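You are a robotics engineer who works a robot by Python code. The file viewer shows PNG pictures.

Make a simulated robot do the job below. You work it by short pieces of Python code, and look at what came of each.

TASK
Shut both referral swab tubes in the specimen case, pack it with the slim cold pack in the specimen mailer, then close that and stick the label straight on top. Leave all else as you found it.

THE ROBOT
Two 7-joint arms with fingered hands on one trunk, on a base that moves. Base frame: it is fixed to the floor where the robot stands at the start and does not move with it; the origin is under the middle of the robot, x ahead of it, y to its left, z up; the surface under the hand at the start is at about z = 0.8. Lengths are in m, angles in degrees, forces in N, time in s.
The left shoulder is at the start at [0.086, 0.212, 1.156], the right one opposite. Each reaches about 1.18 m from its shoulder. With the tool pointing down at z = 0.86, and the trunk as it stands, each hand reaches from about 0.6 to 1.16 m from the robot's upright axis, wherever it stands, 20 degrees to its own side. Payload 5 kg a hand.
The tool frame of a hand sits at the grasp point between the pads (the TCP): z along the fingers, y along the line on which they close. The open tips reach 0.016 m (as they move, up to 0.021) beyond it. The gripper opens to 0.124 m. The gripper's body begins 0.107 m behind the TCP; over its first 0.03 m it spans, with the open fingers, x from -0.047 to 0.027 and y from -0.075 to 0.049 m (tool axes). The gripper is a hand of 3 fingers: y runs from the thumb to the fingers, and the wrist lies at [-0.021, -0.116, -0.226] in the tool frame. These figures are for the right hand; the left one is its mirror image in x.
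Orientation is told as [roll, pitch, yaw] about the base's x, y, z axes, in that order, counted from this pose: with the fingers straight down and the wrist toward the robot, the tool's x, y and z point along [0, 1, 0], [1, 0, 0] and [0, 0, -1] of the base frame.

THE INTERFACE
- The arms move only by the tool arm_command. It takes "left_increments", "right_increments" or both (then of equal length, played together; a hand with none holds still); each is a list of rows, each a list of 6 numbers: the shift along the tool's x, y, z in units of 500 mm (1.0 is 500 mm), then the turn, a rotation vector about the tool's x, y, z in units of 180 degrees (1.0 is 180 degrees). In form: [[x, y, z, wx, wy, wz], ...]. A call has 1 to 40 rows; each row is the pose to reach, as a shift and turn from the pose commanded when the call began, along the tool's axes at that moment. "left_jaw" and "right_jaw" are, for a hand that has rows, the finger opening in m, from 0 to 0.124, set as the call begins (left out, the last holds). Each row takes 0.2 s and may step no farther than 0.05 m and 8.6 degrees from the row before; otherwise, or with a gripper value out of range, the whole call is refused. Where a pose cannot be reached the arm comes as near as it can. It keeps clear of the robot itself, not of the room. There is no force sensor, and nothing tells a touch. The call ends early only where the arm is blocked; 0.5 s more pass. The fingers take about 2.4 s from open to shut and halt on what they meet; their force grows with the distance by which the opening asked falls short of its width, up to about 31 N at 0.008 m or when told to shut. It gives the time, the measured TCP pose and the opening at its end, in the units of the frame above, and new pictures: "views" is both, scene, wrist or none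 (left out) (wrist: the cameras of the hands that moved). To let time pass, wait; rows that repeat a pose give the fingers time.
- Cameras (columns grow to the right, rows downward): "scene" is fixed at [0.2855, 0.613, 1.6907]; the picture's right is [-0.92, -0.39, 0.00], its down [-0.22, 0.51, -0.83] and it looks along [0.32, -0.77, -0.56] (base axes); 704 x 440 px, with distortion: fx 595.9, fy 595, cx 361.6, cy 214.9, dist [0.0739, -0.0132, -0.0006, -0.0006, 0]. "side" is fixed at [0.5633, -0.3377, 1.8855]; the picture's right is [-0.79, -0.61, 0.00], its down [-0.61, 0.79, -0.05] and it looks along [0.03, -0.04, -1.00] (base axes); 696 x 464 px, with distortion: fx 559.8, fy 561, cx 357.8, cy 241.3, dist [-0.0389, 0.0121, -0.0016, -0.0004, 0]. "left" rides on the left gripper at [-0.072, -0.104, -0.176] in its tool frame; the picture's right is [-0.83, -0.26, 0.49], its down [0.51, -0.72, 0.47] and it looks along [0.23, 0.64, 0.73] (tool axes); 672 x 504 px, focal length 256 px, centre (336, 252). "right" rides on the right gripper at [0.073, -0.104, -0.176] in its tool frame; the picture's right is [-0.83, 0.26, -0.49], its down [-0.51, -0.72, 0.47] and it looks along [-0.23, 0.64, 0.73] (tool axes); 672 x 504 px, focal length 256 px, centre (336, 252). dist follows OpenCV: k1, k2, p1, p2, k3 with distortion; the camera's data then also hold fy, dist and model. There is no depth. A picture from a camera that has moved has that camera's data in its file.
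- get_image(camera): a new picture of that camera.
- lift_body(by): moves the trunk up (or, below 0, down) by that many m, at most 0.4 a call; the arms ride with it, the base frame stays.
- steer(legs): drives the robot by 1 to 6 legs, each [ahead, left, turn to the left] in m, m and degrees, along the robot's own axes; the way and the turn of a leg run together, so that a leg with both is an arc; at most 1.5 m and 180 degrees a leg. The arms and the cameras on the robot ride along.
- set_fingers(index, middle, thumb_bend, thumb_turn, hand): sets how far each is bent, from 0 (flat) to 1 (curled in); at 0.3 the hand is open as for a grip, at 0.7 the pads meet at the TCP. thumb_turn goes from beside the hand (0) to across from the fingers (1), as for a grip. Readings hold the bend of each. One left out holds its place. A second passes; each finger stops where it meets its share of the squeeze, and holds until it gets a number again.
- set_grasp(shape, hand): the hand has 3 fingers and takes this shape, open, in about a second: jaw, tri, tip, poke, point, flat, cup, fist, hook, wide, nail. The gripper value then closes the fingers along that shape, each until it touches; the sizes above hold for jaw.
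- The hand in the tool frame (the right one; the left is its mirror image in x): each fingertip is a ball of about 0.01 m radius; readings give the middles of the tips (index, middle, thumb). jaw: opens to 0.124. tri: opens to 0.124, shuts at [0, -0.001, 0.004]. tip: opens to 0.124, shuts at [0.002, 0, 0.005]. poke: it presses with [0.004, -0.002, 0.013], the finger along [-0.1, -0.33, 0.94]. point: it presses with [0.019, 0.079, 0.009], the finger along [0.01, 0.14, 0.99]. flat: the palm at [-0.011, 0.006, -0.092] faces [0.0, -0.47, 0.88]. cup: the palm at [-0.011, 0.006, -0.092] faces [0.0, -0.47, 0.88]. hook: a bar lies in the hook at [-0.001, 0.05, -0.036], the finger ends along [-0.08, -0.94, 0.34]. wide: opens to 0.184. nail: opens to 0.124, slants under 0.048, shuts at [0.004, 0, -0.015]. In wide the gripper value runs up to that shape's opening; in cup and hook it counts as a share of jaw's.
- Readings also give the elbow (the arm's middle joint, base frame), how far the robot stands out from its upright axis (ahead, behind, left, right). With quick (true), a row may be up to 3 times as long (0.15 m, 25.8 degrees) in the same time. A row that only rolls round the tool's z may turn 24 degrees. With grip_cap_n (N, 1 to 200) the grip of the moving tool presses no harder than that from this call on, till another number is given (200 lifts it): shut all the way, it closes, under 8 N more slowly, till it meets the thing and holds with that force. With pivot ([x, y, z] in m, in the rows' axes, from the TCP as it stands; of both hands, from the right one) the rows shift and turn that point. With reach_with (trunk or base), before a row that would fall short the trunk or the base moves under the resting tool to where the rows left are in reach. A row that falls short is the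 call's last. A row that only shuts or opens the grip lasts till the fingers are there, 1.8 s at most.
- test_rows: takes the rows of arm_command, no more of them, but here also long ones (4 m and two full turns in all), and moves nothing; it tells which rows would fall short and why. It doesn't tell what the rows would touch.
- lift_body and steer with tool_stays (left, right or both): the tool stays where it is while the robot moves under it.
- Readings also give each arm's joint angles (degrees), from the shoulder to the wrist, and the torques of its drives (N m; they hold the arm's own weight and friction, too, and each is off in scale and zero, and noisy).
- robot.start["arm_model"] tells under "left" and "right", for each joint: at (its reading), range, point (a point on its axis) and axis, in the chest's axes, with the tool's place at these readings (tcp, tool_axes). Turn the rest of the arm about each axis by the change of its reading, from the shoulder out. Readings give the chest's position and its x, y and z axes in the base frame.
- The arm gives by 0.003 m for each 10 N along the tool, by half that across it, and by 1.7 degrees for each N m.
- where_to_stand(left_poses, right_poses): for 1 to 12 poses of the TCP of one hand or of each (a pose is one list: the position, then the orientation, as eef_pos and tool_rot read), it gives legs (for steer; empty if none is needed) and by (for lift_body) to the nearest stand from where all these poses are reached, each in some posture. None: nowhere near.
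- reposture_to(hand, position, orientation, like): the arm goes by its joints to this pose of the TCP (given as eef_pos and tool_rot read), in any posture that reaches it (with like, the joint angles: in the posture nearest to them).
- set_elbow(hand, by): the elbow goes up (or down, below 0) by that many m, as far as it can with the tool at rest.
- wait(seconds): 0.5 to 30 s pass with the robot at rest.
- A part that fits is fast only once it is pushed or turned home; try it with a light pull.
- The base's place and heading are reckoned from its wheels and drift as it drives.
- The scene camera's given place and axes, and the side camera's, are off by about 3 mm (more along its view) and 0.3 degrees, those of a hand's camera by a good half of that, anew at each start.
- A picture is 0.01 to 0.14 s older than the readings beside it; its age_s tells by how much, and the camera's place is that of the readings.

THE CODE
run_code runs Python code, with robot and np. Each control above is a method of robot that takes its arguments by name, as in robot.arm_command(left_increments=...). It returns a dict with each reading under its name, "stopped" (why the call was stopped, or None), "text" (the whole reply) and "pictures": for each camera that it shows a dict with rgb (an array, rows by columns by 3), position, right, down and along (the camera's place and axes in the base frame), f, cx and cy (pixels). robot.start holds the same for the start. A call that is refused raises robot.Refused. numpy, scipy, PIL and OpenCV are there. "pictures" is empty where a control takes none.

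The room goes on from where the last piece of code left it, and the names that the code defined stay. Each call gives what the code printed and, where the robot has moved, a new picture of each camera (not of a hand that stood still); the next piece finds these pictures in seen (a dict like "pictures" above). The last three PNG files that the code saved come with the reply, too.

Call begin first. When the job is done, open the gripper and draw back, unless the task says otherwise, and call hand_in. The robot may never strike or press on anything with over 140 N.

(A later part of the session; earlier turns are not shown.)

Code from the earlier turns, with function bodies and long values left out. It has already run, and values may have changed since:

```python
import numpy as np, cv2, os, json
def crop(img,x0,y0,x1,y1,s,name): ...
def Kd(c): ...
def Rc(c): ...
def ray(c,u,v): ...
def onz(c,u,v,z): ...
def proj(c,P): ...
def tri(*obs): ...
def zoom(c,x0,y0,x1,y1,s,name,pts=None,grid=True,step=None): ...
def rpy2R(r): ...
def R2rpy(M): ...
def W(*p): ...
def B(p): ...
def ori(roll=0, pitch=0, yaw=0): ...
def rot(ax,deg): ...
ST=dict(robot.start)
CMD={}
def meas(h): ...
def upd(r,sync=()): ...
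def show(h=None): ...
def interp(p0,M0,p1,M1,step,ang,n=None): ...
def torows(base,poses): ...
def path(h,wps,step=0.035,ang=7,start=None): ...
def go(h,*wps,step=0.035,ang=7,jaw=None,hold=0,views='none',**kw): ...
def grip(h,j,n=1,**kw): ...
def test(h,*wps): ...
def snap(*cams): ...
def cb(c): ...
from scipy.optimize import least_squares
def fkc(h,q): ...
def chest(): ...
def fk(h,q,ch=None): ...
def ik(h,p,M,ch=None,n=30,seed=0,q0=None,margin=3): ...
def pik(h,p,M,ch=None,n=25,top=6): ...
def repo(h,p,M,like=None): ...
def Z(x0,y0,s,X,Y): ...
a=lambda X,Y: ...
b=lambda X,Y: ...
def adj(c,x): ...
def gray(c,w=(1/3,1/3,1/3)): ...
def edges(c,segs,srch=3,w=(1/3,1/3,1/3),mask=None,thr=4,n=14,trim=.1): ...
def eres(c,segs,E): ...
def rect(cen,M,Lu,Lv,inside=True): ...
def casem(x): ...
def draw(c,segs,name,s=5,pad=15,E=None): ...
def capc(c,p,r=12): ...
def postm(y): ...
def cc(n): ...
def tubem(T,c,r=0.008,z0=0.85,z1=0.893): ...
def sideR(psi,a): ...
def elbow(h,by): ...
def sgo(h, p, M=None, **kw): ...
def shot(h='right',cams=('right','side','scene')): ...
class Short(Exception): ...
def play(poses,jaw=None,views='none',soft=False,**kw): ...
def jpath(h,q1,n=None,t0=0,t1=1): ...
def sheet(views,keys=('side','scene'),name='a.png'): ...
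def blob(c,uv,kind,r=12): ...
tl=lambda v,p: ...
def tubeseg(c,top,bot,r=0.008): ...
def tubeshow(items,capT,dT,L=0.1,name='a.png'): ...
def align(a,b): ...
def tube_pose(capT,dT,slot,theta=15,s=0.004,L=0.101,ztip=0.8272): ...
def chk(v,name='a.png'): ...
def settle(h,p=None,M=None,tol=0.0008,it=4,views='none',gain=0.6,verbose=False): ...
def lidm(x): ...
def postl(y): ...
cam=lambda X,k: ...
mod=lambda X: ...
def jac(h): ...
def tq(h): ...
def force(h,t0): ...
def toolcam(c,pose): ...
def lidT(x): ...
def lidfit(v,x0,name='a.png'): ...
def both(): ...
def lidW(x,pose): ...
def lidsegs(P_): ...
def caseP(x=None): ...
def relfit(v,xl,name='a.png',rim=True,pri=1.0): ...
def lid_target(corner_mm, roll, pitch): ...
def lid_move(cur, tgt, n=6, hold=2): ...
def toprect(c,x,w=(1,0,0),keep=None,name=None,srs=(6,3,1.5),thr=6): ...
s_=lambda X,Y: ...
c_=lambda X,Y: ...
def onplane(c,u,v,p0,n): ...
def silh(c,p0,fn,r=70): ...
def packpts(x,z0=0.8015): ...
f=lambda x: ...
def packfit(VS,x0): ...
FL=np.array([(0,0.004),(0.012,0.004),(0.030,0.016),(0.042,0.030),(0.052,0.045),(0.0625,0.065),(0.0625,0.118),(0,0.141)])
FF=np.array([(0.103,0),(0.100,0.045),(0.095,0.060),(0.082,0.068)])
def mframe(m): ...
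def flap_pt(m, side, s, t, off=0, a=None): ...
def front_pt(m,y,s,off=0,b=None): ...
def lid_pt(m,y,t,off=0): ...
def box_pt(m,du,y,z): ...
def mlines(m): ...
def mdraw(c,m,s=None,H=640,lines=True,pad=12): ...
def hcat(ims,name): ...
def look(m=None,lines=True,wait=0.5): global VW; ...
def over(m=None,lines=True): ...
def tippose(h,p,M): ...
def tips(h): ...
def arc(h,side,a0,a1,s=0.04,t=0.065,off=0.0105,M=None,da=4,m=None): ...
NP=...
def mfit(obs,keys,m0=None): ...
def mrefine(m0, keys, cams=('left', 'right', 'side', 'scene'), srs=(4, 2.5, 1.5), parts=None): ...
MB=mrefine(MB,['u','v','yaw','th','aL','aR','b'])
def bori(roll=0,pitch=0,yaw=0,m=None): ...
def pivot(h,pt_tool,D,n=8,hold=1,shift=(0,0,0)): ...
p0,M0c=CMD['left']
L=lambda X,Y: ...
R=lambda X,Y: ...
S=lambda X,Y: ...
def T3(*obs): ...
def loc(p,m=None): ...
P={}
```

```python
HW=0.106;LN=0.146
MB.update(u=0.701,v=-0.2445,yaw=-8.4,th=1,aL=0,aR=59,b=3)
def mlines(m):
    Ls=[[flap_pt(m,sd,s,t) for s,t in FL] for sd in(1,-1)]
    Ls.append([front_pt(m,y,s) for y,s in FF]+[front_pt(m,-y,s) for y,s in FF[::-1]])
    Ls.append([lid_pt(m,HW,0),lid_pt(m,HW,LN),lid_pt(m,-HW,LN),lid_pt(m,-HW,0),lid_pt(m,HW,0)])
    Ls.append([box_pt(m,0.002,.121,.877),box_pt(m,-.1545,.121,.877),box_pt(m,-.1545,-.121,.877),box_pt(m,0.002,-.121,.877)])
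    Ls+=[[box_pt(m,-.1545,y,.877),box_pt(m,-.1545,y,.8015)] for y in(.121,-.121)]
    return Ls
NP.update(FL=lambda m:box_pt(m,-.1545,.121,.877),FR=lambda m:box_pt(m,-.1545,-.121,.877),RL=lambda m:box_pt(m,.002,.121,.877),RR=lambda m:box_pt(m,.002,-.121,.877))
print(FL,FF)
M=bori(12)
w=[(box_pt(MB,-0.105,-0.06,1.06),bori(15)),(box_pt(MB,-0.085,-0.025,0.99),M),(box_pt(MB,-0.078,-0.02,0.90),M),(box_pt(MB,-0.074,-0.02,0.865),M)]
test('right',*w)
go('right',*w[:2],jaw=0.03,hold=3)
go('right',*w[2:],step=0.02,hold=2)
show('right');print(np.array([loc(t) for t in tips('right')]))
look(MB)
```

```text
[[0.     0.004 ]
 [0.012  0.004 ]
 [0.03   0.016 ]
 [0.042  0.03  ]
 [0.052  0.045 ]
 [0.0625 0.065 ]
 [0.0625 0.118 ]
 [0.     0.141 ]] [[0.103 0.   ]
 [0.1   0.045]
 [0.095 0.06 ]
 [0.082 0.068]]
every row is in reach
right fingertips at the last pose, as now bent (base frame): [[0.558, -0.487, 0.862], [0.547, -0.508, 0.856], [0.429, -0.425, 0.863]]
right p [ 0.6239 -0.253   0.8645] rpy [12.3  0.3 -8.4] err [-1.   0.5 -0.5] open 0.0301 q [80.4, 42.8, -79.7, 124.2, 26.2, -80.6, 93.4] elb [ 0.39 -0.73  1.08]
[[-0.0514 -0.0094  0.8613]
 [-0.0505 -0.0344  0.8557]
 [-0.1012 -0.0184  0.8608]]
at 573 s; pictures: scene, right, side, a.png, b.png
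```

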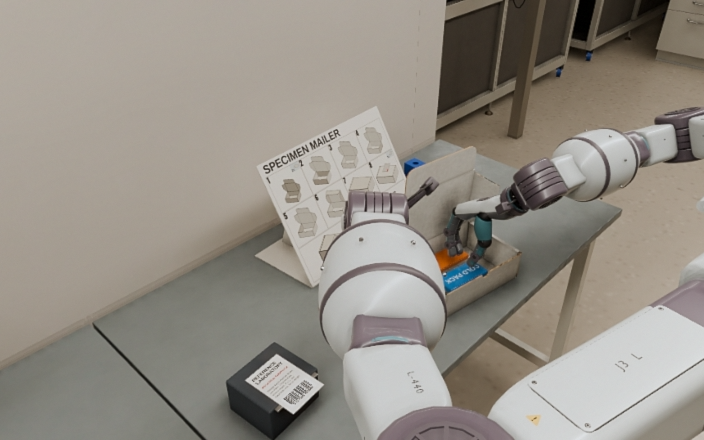

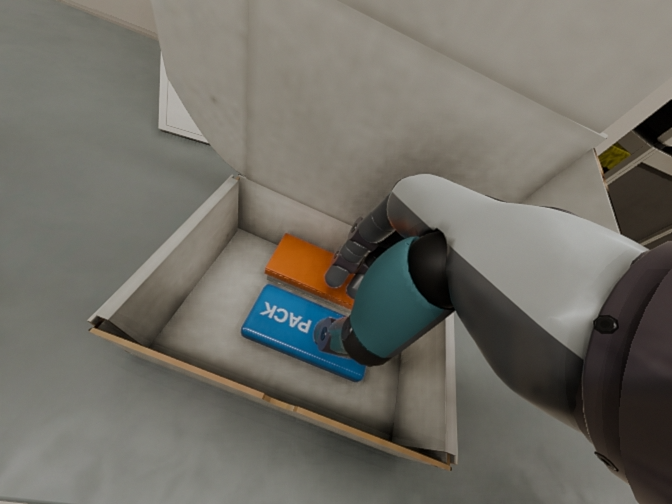

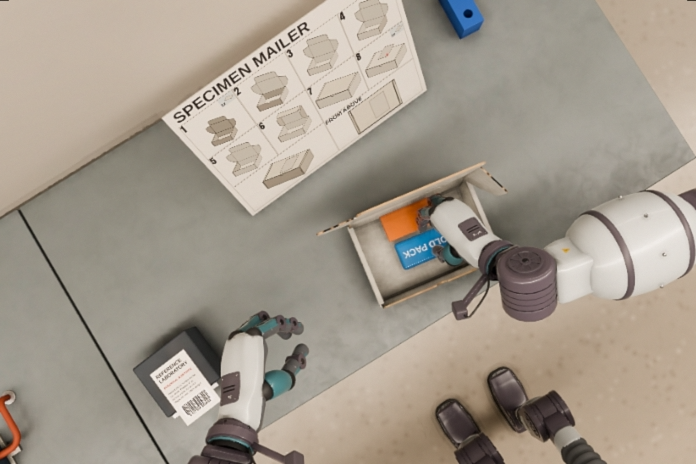

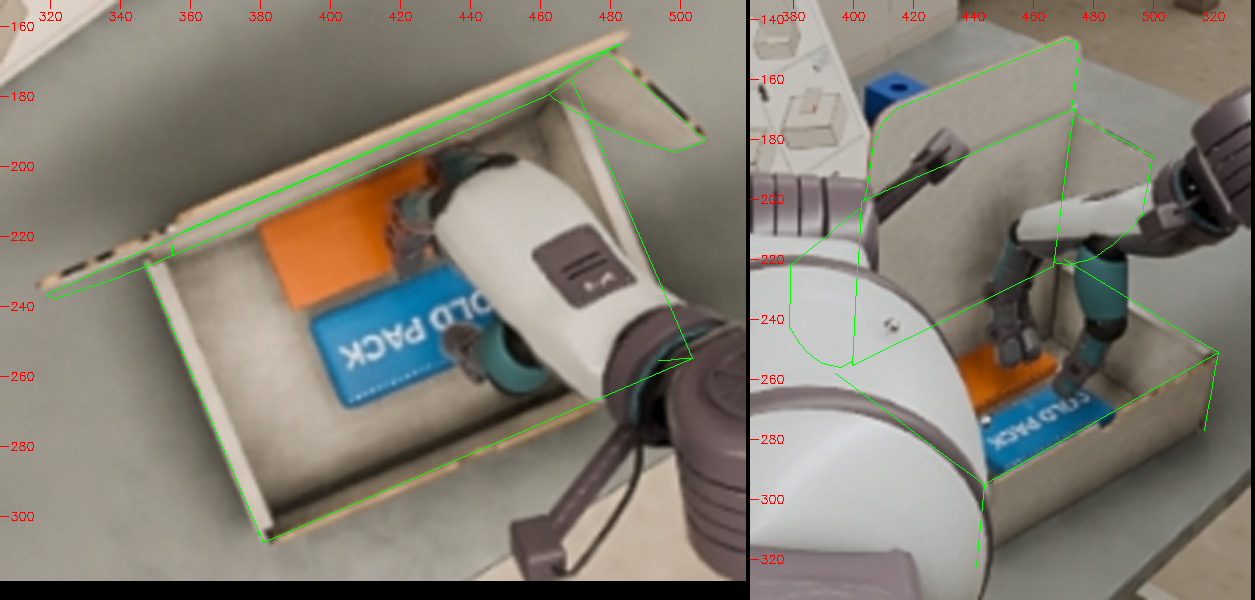

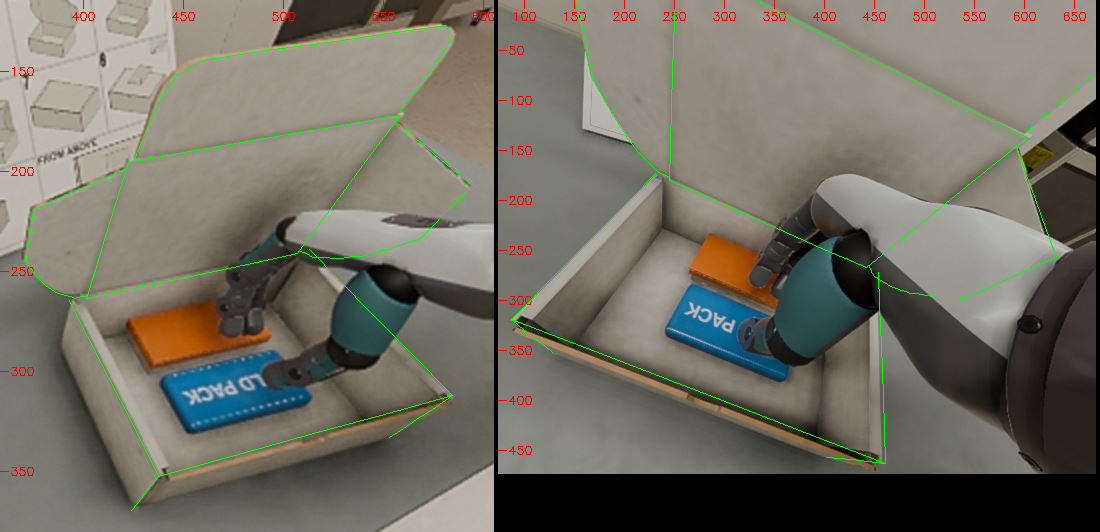

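```python
M=bori(10)
go('right',(box_pt(MB,-0.057,-0.008,0.858),M),step=0.01,hold=2)
t0R=tq('right')
for z in (0.847,0.842,0.838):
    go('right',(box_pt(MB,-0.057,-0.008,z),M),step=0.005,hold=2)
    F=force('right',t0R);print(z,F,loc(meas('right')[0]))
    if F[2]>14: break
print(np.array([loc(t) for t in tips('right')]))
ML=bori(-42)
st=tippose('left',flap_pt(MB,1,0.04,0.085,0.03,0),ML)
print(st[0])
test('left',(st[0]+[0,0.04,0.08],ML),(st[0]+[0,0.05,0.0],ML),st,*arc('left',1,0,100,s=0.04,t=0.085,M=ML,da=25))
look(MB)
```

```text
0.847 [2.6474 0.196  3.0549] [-0.0562 -0.0087  0.8498]
0.842 [ 3.0238  0.0795 12.2163] [-0.0558 -0.0088  0.848 ]
0.838 [ 2.3545  0.0133 18.2057] [-0.0555 -0.0086  0.8476]
[[-0.0318  0.0016  0.8445]
 [-0.0323 -0.0224  0.8407]
 [-0.0816 -0.0075  0.8433]]
[ 0.6797 -0.0935  0.9696]
every row is in reach
left fingertips at the last pose, as now bent (base frame): [[0.529, -0.345, 0.968], [0.539, -0.329, 0.951], [0.505, -0.323, 0.963]]
at 577 s; pictures: scene, right, side, a.png, b.png
```

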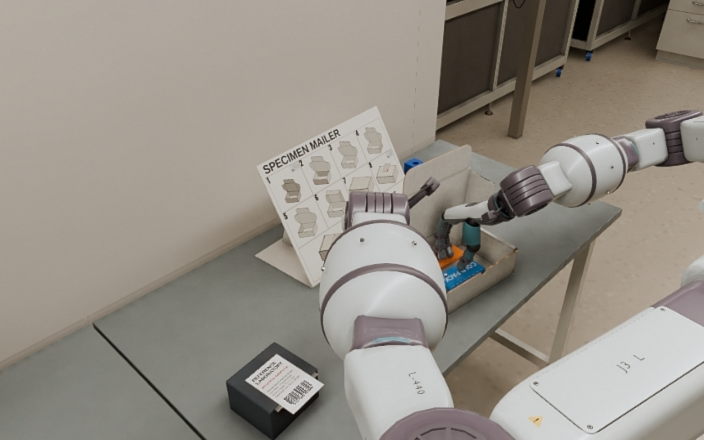

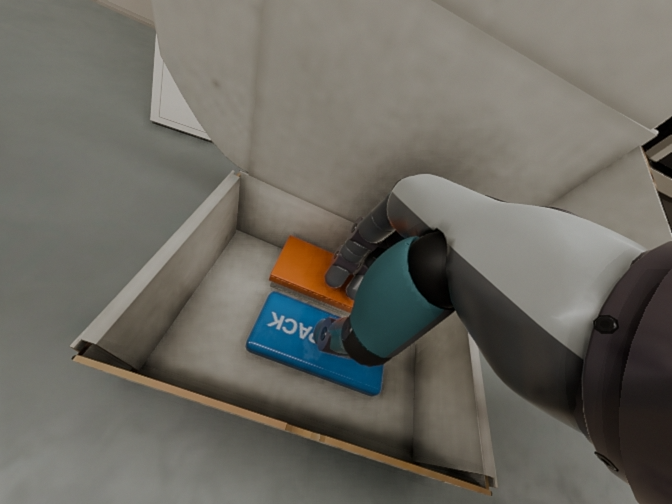

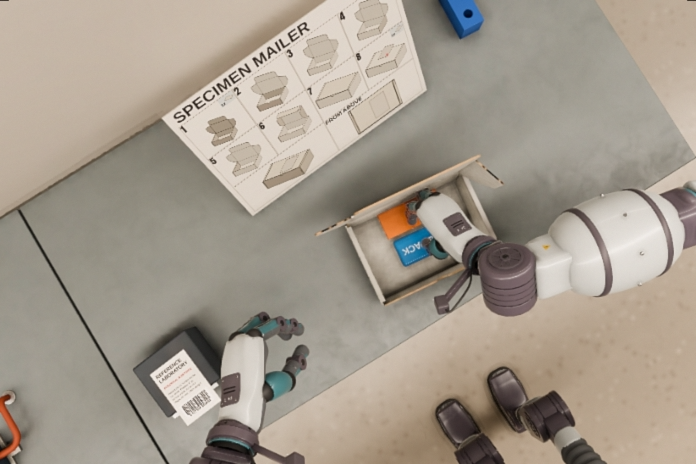

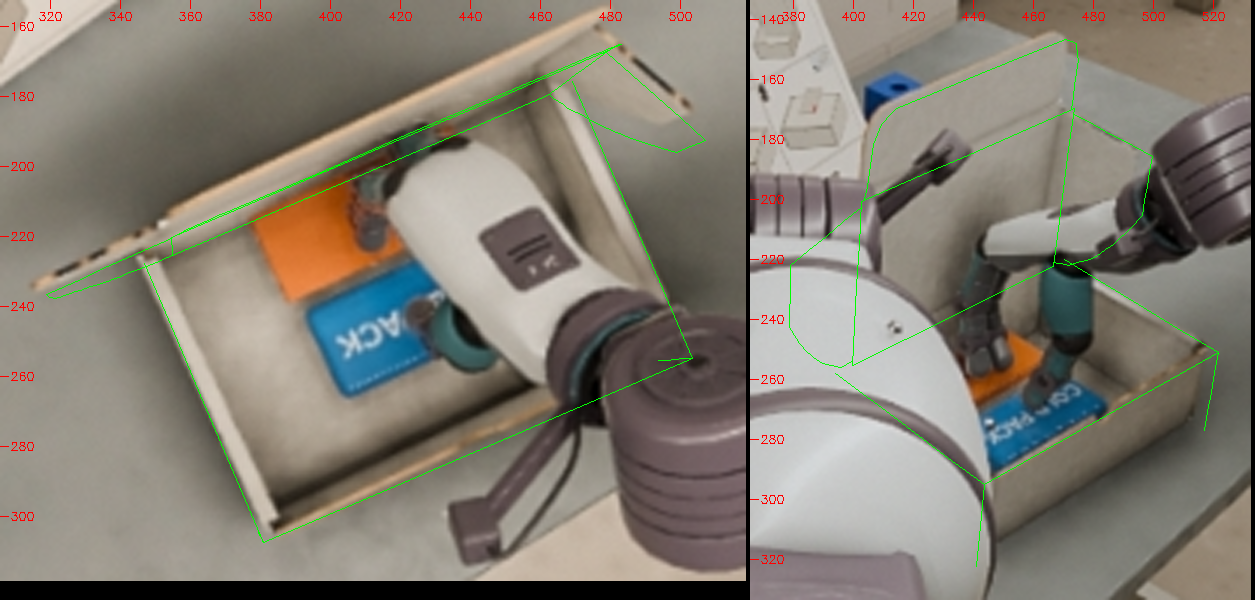

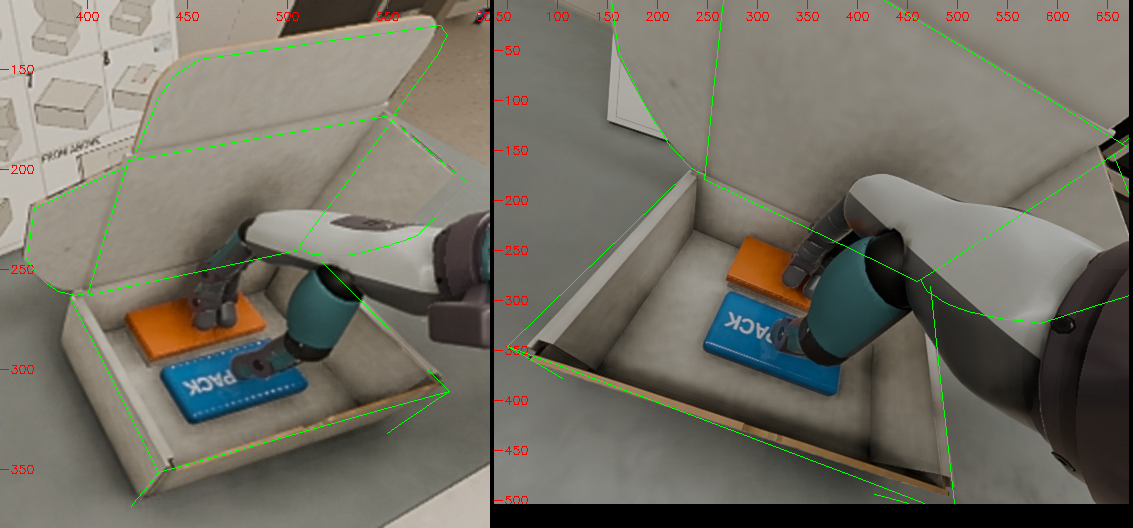

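```python
S=lambda n,X,Y:('side',n,*Z(306,153,3.5,X,Y));L=lambda n,X,Y:('left',n,*Z(357,116,2,X,Y))
MB=mfit([S('lL',163,224),S('tL',33,286),S('tR',693,110),S('FL',268,533),L('lL',127,156),L('lR',386,104),L('tL',28,205),L('FL',157,468),L('FR',441,373),('right','lR',656,131),('right','FL',59,347),('right','FR',494,483)],['u','v','yaw','th','aL','aR'])
ML=bori(-42)
st=tippose('left',flap_pt(MB,1,0.04,0.085,0.032,0),ML)
go('left',(st[0]+[-0.02,0.10,0.07],ML),jaw=0.124,hold=5)
go('left',(st[0]+[0,0.07,0.01],ML),st,step=0.025,hold=2)
show('left');print(np.array([loc(t) for t in tips('left')]))
look(MB)
```

```text
{'u': 0.7086, 'v': -0.2413, 'yaw': -5.602, 'th': 1.2923, 'aL': -6.5018, 'aR': 56.5687, 'b': 3} [-0.  4.  0.  0.  0.  0.  0.  1. -3.  2. -3.  1. -1. -0.  3.  0. -1.  1. -6.  1.  1. -1.  5.  2.]
left p [ 0.6818 -0.0911  0.9663] rpy [-41.8   0.2  -5.7] err [ 0.2  0.5 -3.5] open 0.1175 q [94.2, 63.6, -88.2, 114.7, 67.7, -27.0, 66.5] elb [0.29 0.4  1.21]
[[ 0.0297  0.1378  0.9697]
 [ 0.03    0.1552  0.9517]
 [-0.1136  0.1455  0.9654]]
at 586 s; pictures: scene, left, side, a.png, b.png
```

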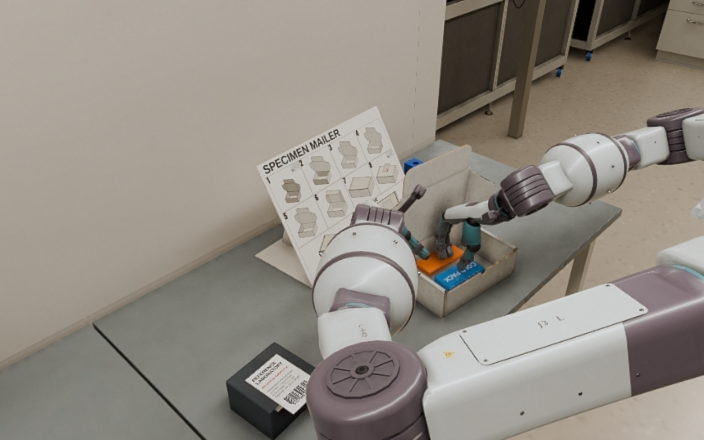

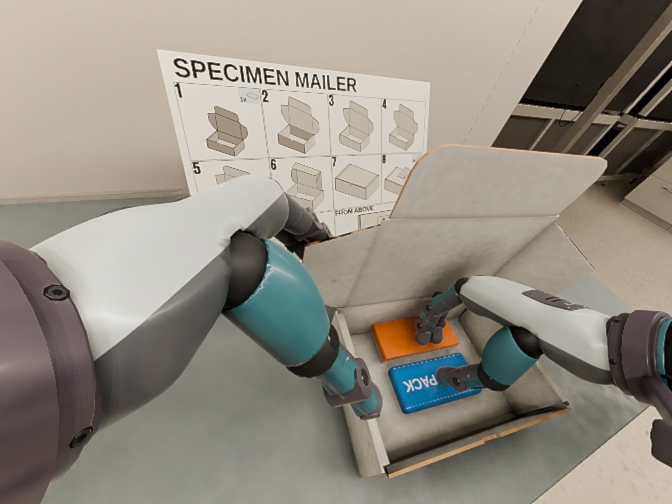

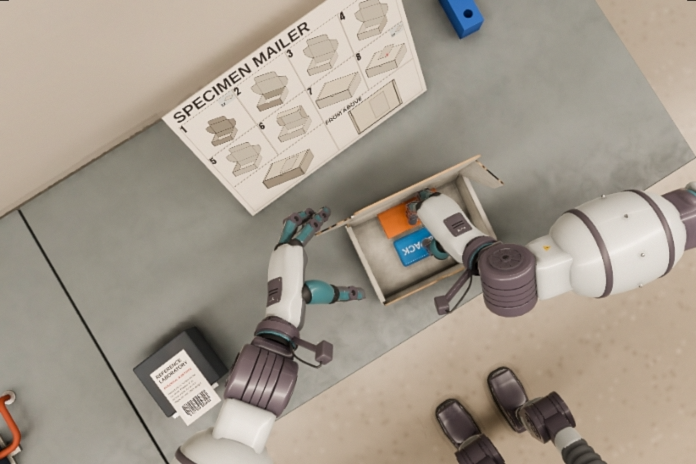

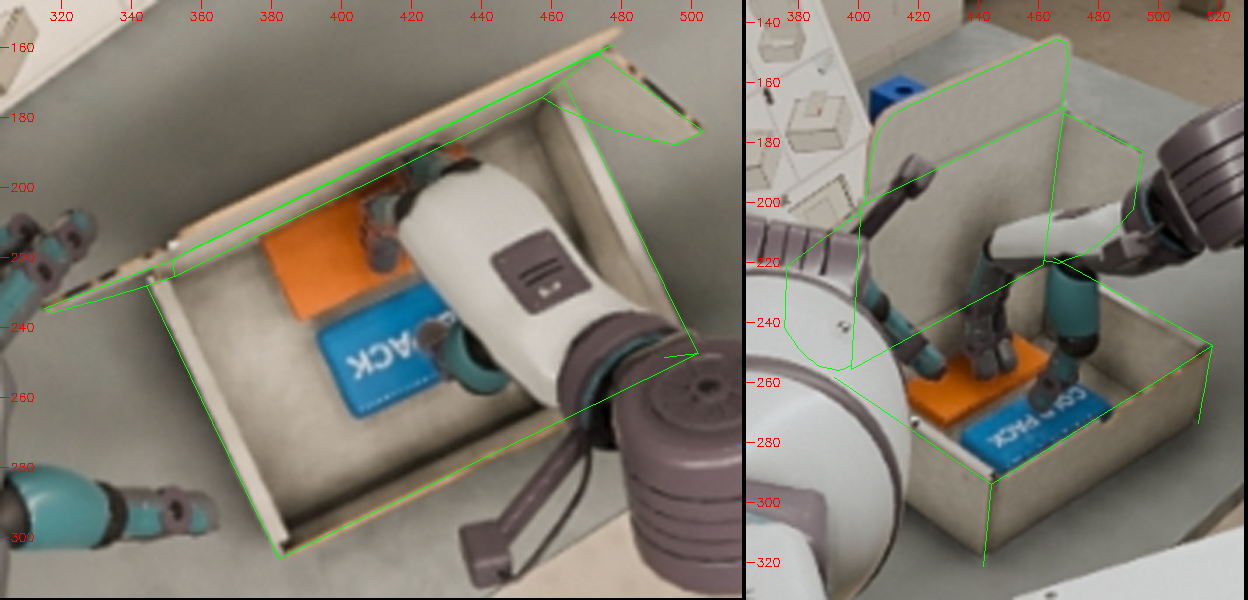

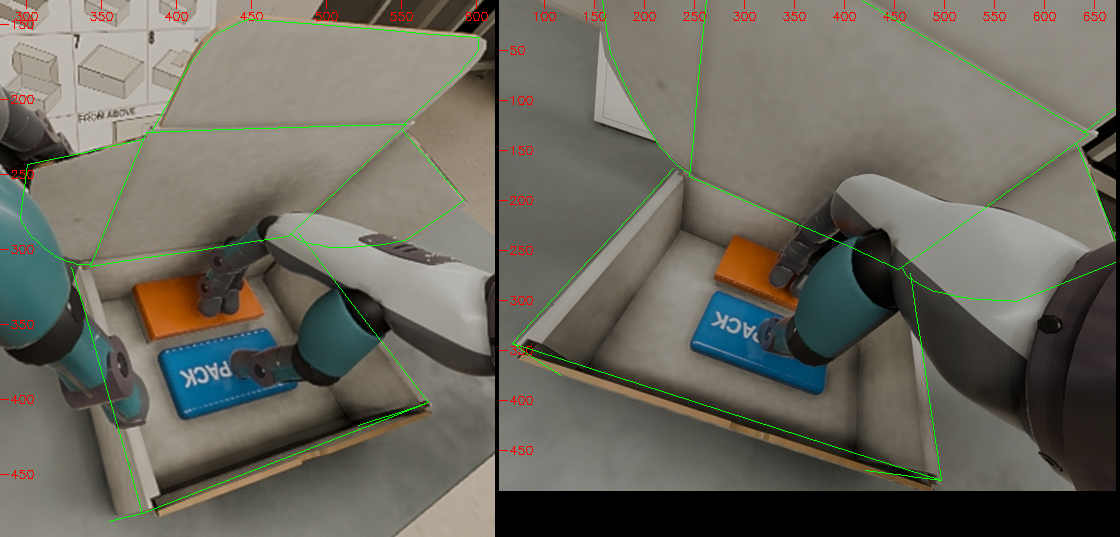

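```python
MB['aL']=0
t0=tq('left')
ps=arc('left',1,-15,84,s=0.04,t=0.085,off=0.0105,M=ML)
play({'left':ps+[ps[-1]]*2}); print(force('left',t0),force('right',t0R))
print(np.array([loc(t) for t in tips('left')]))
MB['aL']=90;look(MB)
```

```text
[ 5.6509  2.4493 -1.466 ] [-4.8182 -1.419  21.2803]
[[-0.0383  0.1147  0.9676]
 [-0.0406  0.131   0.9506]
 [-0.1841  0.1199  0.9646]]
at 594 s; pictures: scene, left, side, a.png, b.png
```

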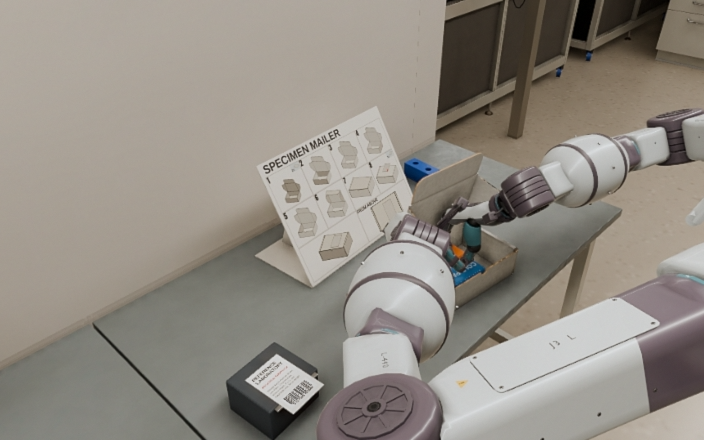

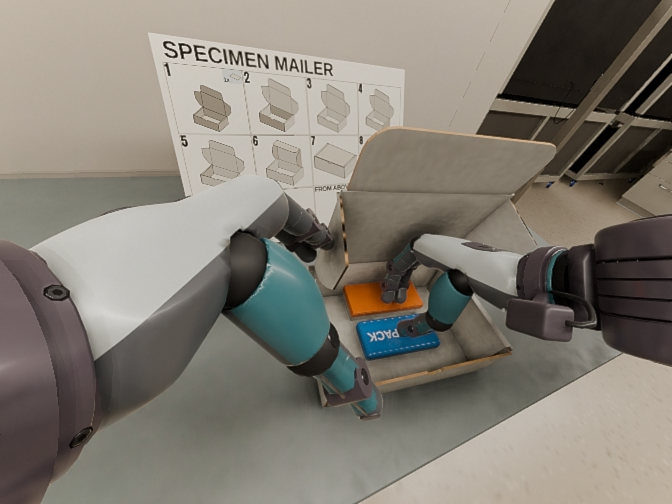

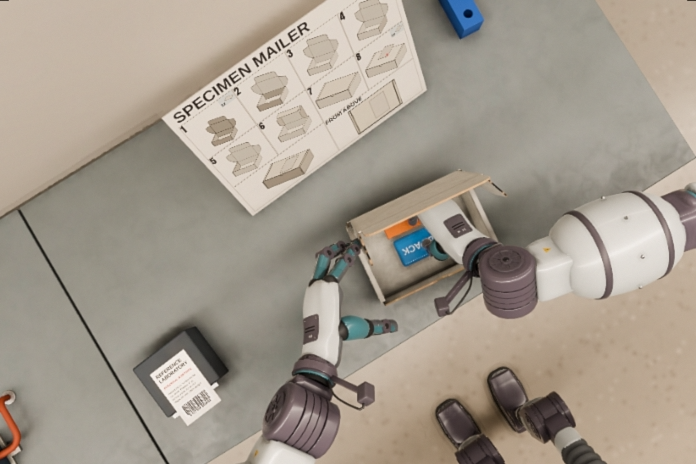

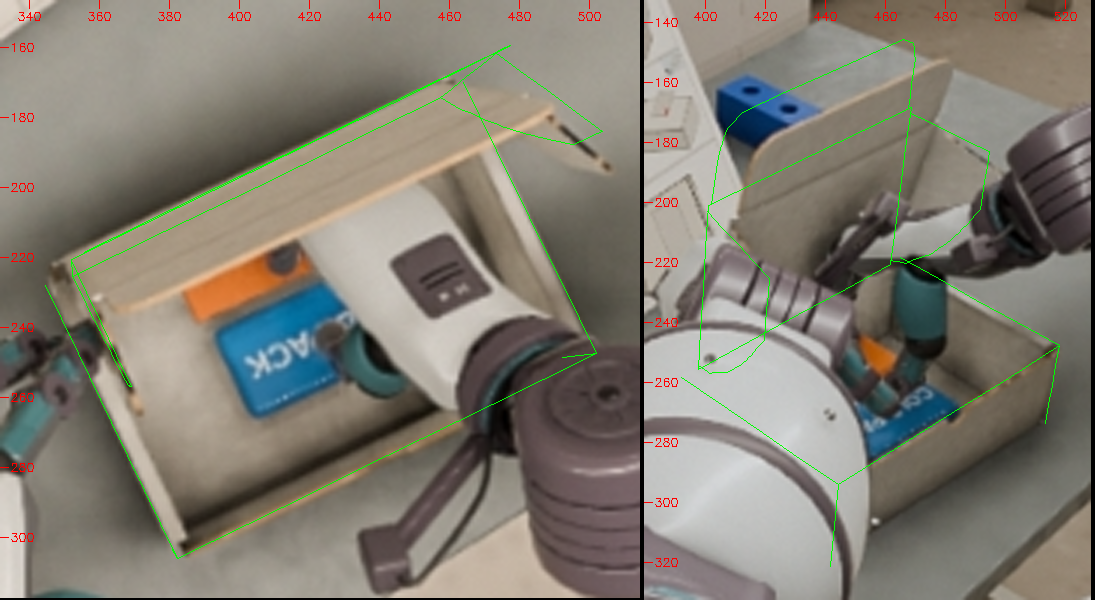

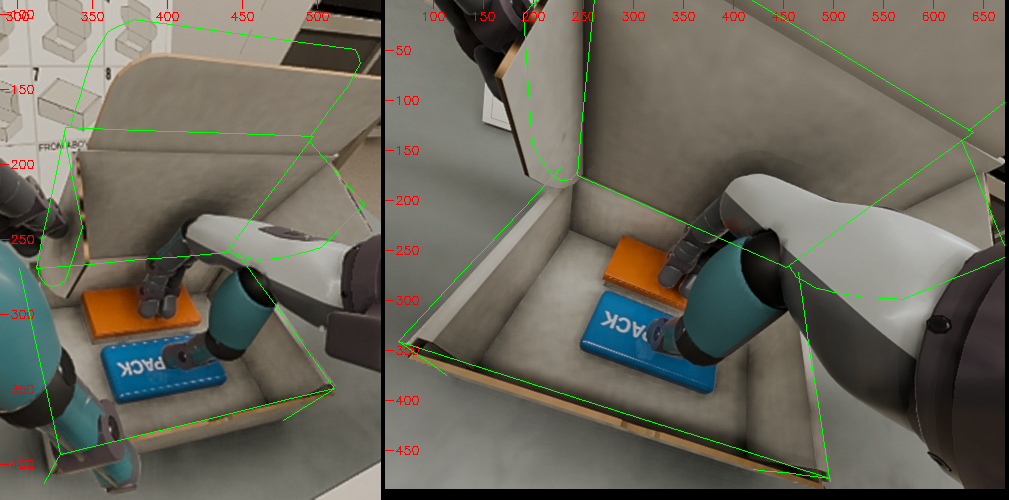

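```python
ps=arc('left',1,84,40,s=0.045,t=0.085,off=0.02,M=ML,da=8)
play({'left':ps})
RT={h:np.array(v) for h,v in dict(left=ST['left_fingertips']).items()}
RT['right']=RT['left']*[-1,1,1]
print(RT)
def contact(h,p,n,M,gap=0.0):
    r=RT[h][:2]@M.T;rb=r.mean(0)
    return (p+n*(0.0115+gap+np.max(-(r-rb)@n))-rb,M)
def fcontact(h,y,s,b,M,gap=0,m=None):
    m=m or MB;p=front_pt(m,y,s,0,b);return contact(h,p,front_pt(m,y,s,1,b)-p,M,gap)
MB['th']=3;MB['aL']=68
MF=bori(-25,0,-30)
st=fcontact('left',0.055,0.046,0,MF,0.02)
p0=CMD['left'][0]
w=[(p0+[0,0.04,0.05],ML),(st[0]+[0.0,0.11,0.02],MF),(st[0]+[0,0.03,0.035],MF),st]
test('left',*w,*[fcontact('left',0.055,0.048,b,MF,m=dict(MB,th=10)) for b in(0,30,60,95)])
go('left',*w,step=0.03,hold=2)
show('left');print(np.array([loc(t) for t in tips('left')]))
look(MB)
```

```text
{'left': array([[-0.0076,  0.0663,  0.0054],
       [ 0.0159,  0.0714,  0.0051],
       [-0.0003, -0.0723,  0.0018]]), 'right': array([[ 0.0076,  0.0663,  0.0054],
       [-0.0159,  0.0714,  0.0051],
       [ 0.0003, -0.0723,  0.0018]])}
every row is in reach
left fingertips at the last pose, as now bent (base frame): [[0.521, -0.401, 1.029], [0.543, -0.394, 1.019], [0.452, -0.281, 1.029]]
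left p [ 0.6858 -0.1541  1.0747] rpy [-25.4   0.2 -35.4] err [ 0.1 -3.6 -3.6] open 0.1231 q [109.6, 52.5, -86.8, 108.1, 97.2, -48.1, 25.1] elb [0.38 0.35 1.26]
[[ 0.0217  0.0436  1.0729]
 [ 0.0367  0.0597  1.063 ]
 [-0.0945  0.1196  1.0735]]
at 599 s; pictures: scene, left, side, a.png, b.png
```

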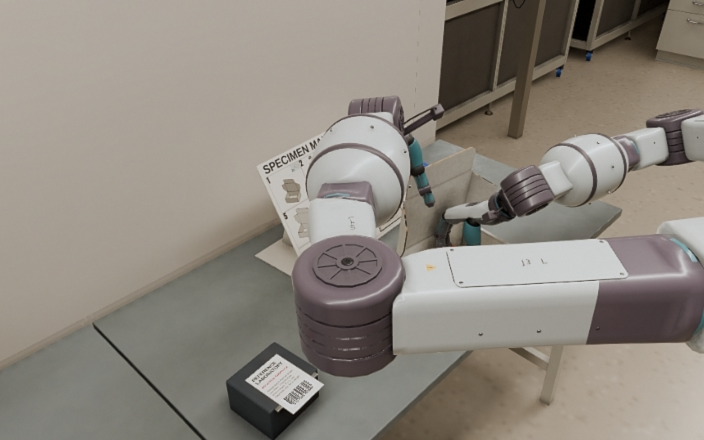

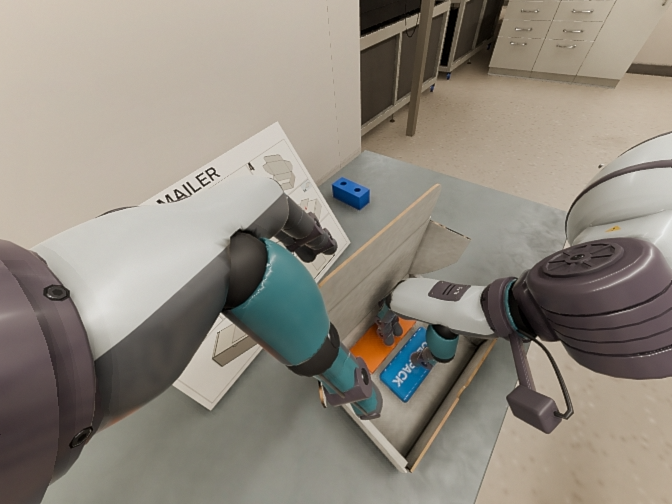

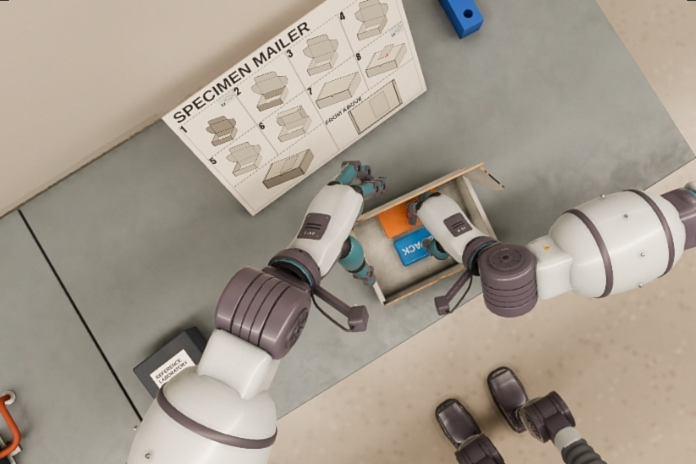

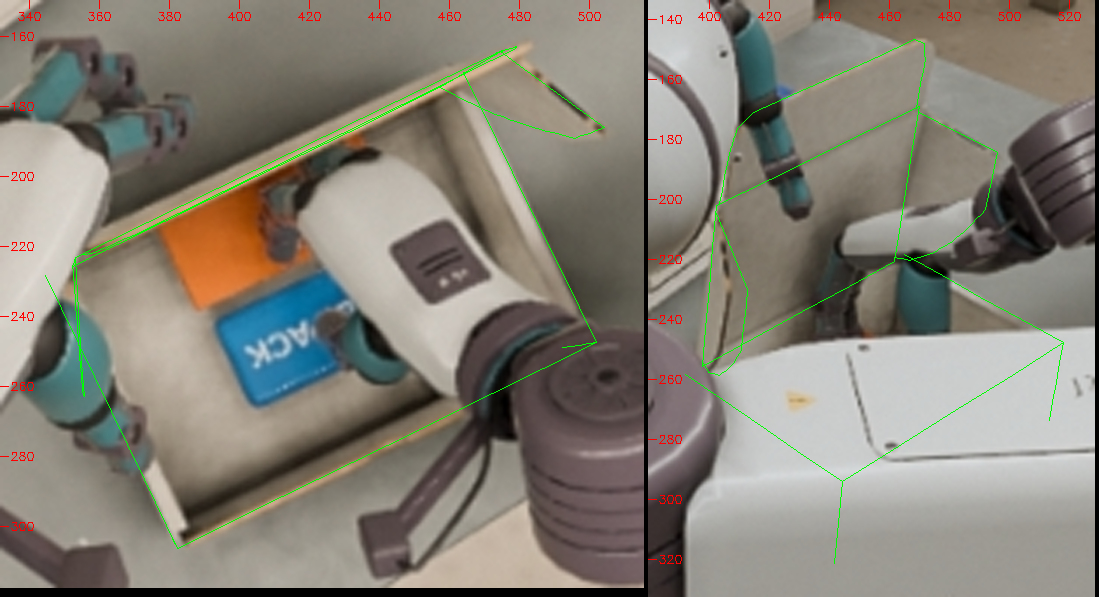

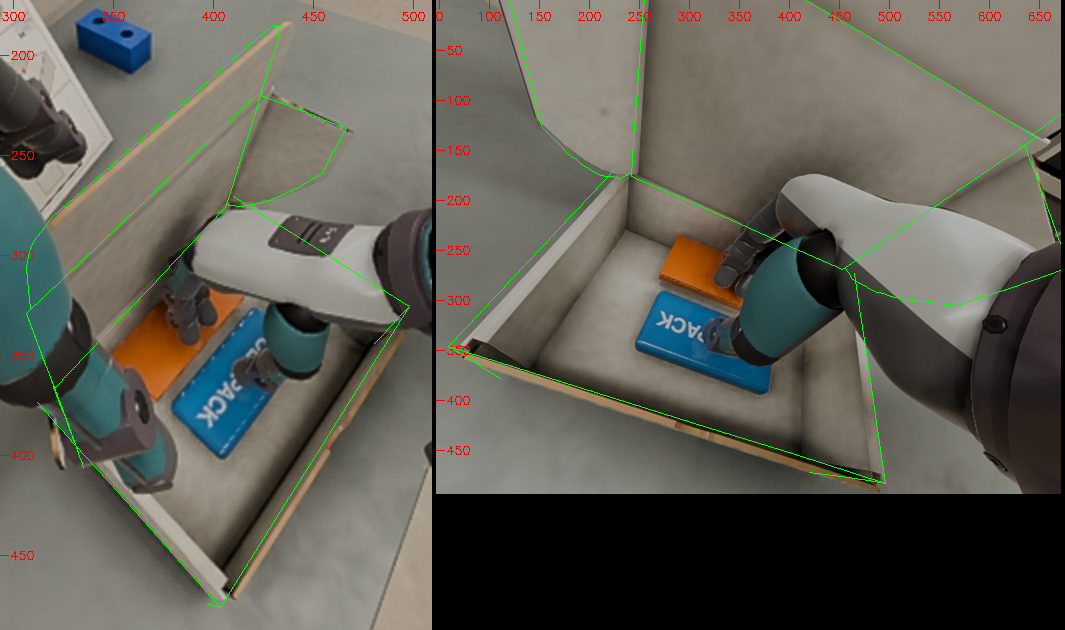

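```python
MB['aL']=62
m2=dict(MB,th=11)
t0=tq('left')
ps=path('left',[fcontact('left',0.055,0.047,-20,MF,m=m2)],0.01,5)+[fcontact('left',0.055,0.047,b,MF,m=m2) for b in np.arange(-16,61,4)]
play({'left':ps+[ps[-1]]*2}); print(force('left',t0),force('right',t0R))
print(np.array([loc(t) for t in tips('left')]))
look(dict(m2,b=60))
```

```text
[ 4.3491  2.6833 11.1922] [-6.9096  0.237  20.3565]
[[-0.071   0.0425  1.0558]
 [-0.0585  0.061   1.0446]
 [-0.191   0.1209  1.0522]]
at 605 s; pictures: scene, left, side, a.png, b.png
```

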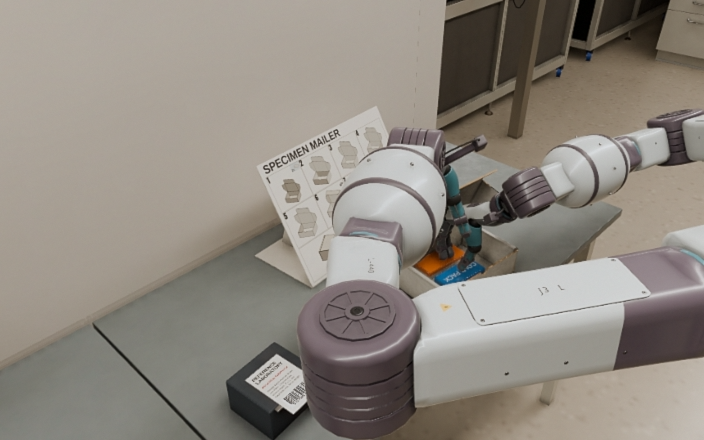

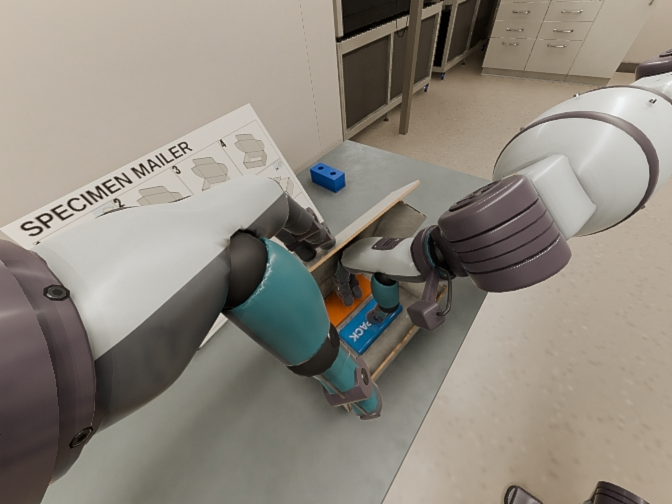

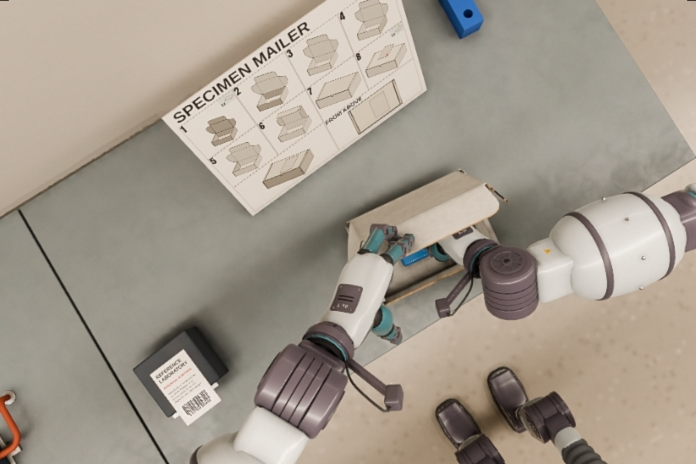

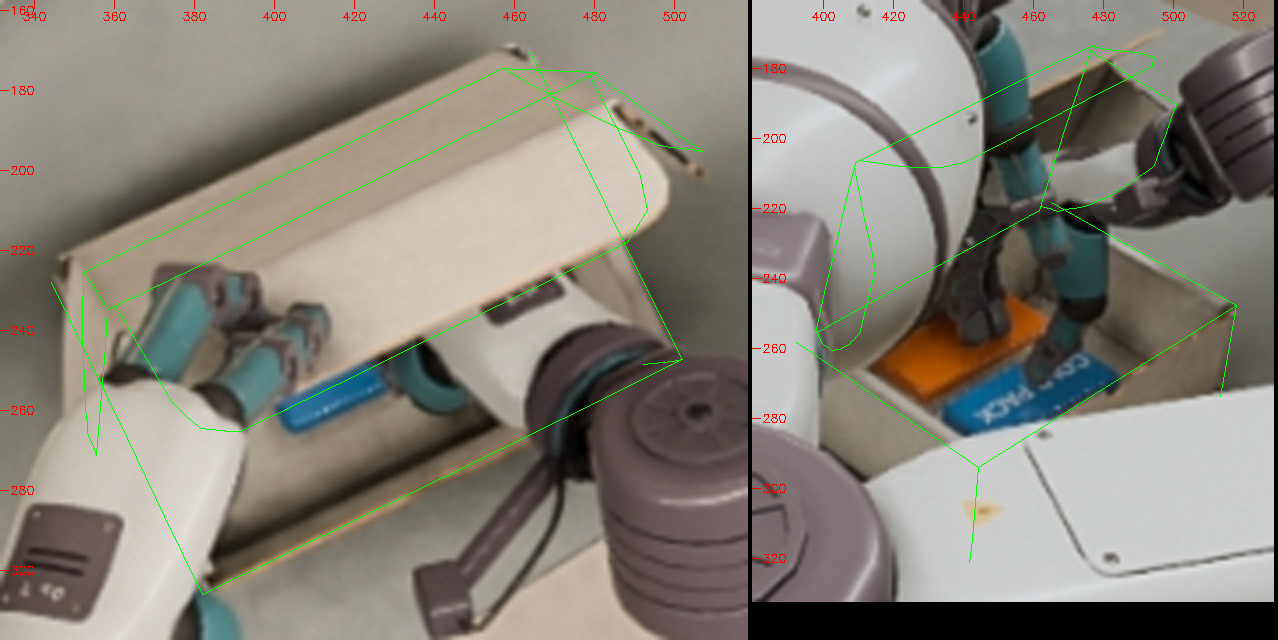

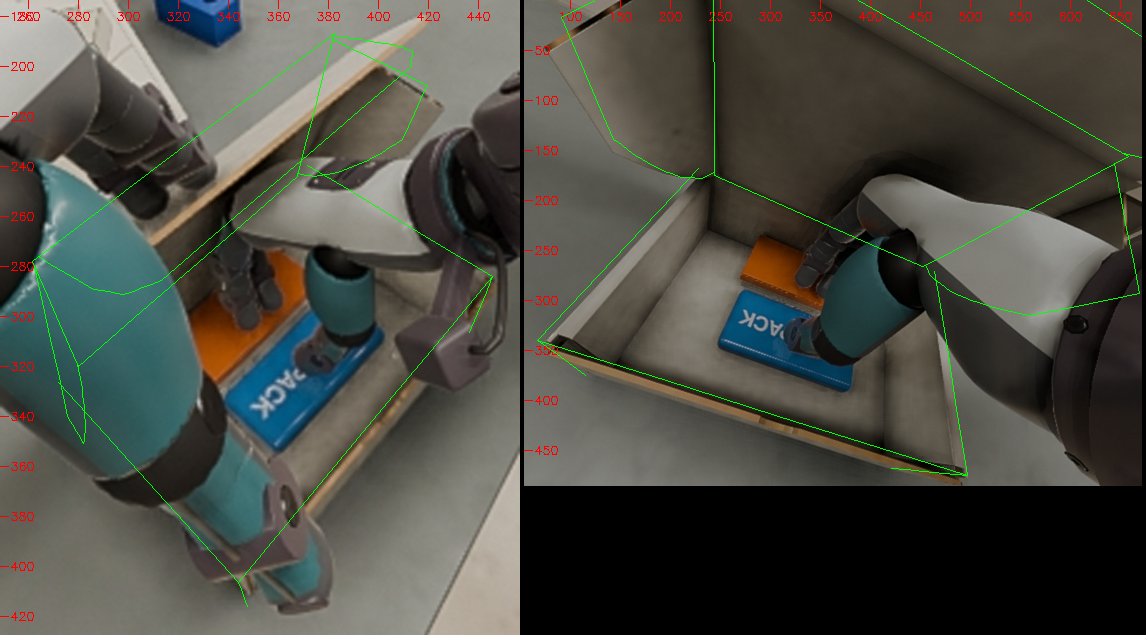

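```python
m2=dict(MB,th=15.5)
ps=[fcontact('left',0.055,s,b,MF,m=m2) for s,b in zip(np.linspace(0.036,0.05,10),np.linspace(42,76,10))]
print(loc(CMD['left'][0]),loc(ps[0][0]))
play({'left':ps+[ps[-1]]*2}); print(force('left',t0),force('right',t0R))
print(np.array([loc(t) for t in tips('left')]))
look(dict(m2,b=76))
```

```text
[-0.1283  0.0881  1.056 ] [-0.1236  0.0881  1.0543]
[ 2.8078  4.7575 15.4983] [-7.9221  0.1288 20.4887]
[[-0.0913  0.0431  1.0436]
 [-0.0819  0.0614  1.0333]
 [-0.2097  0.122   1.04  ]]
at 609 s; pictures: scene, left, side, a.png, b.png
```

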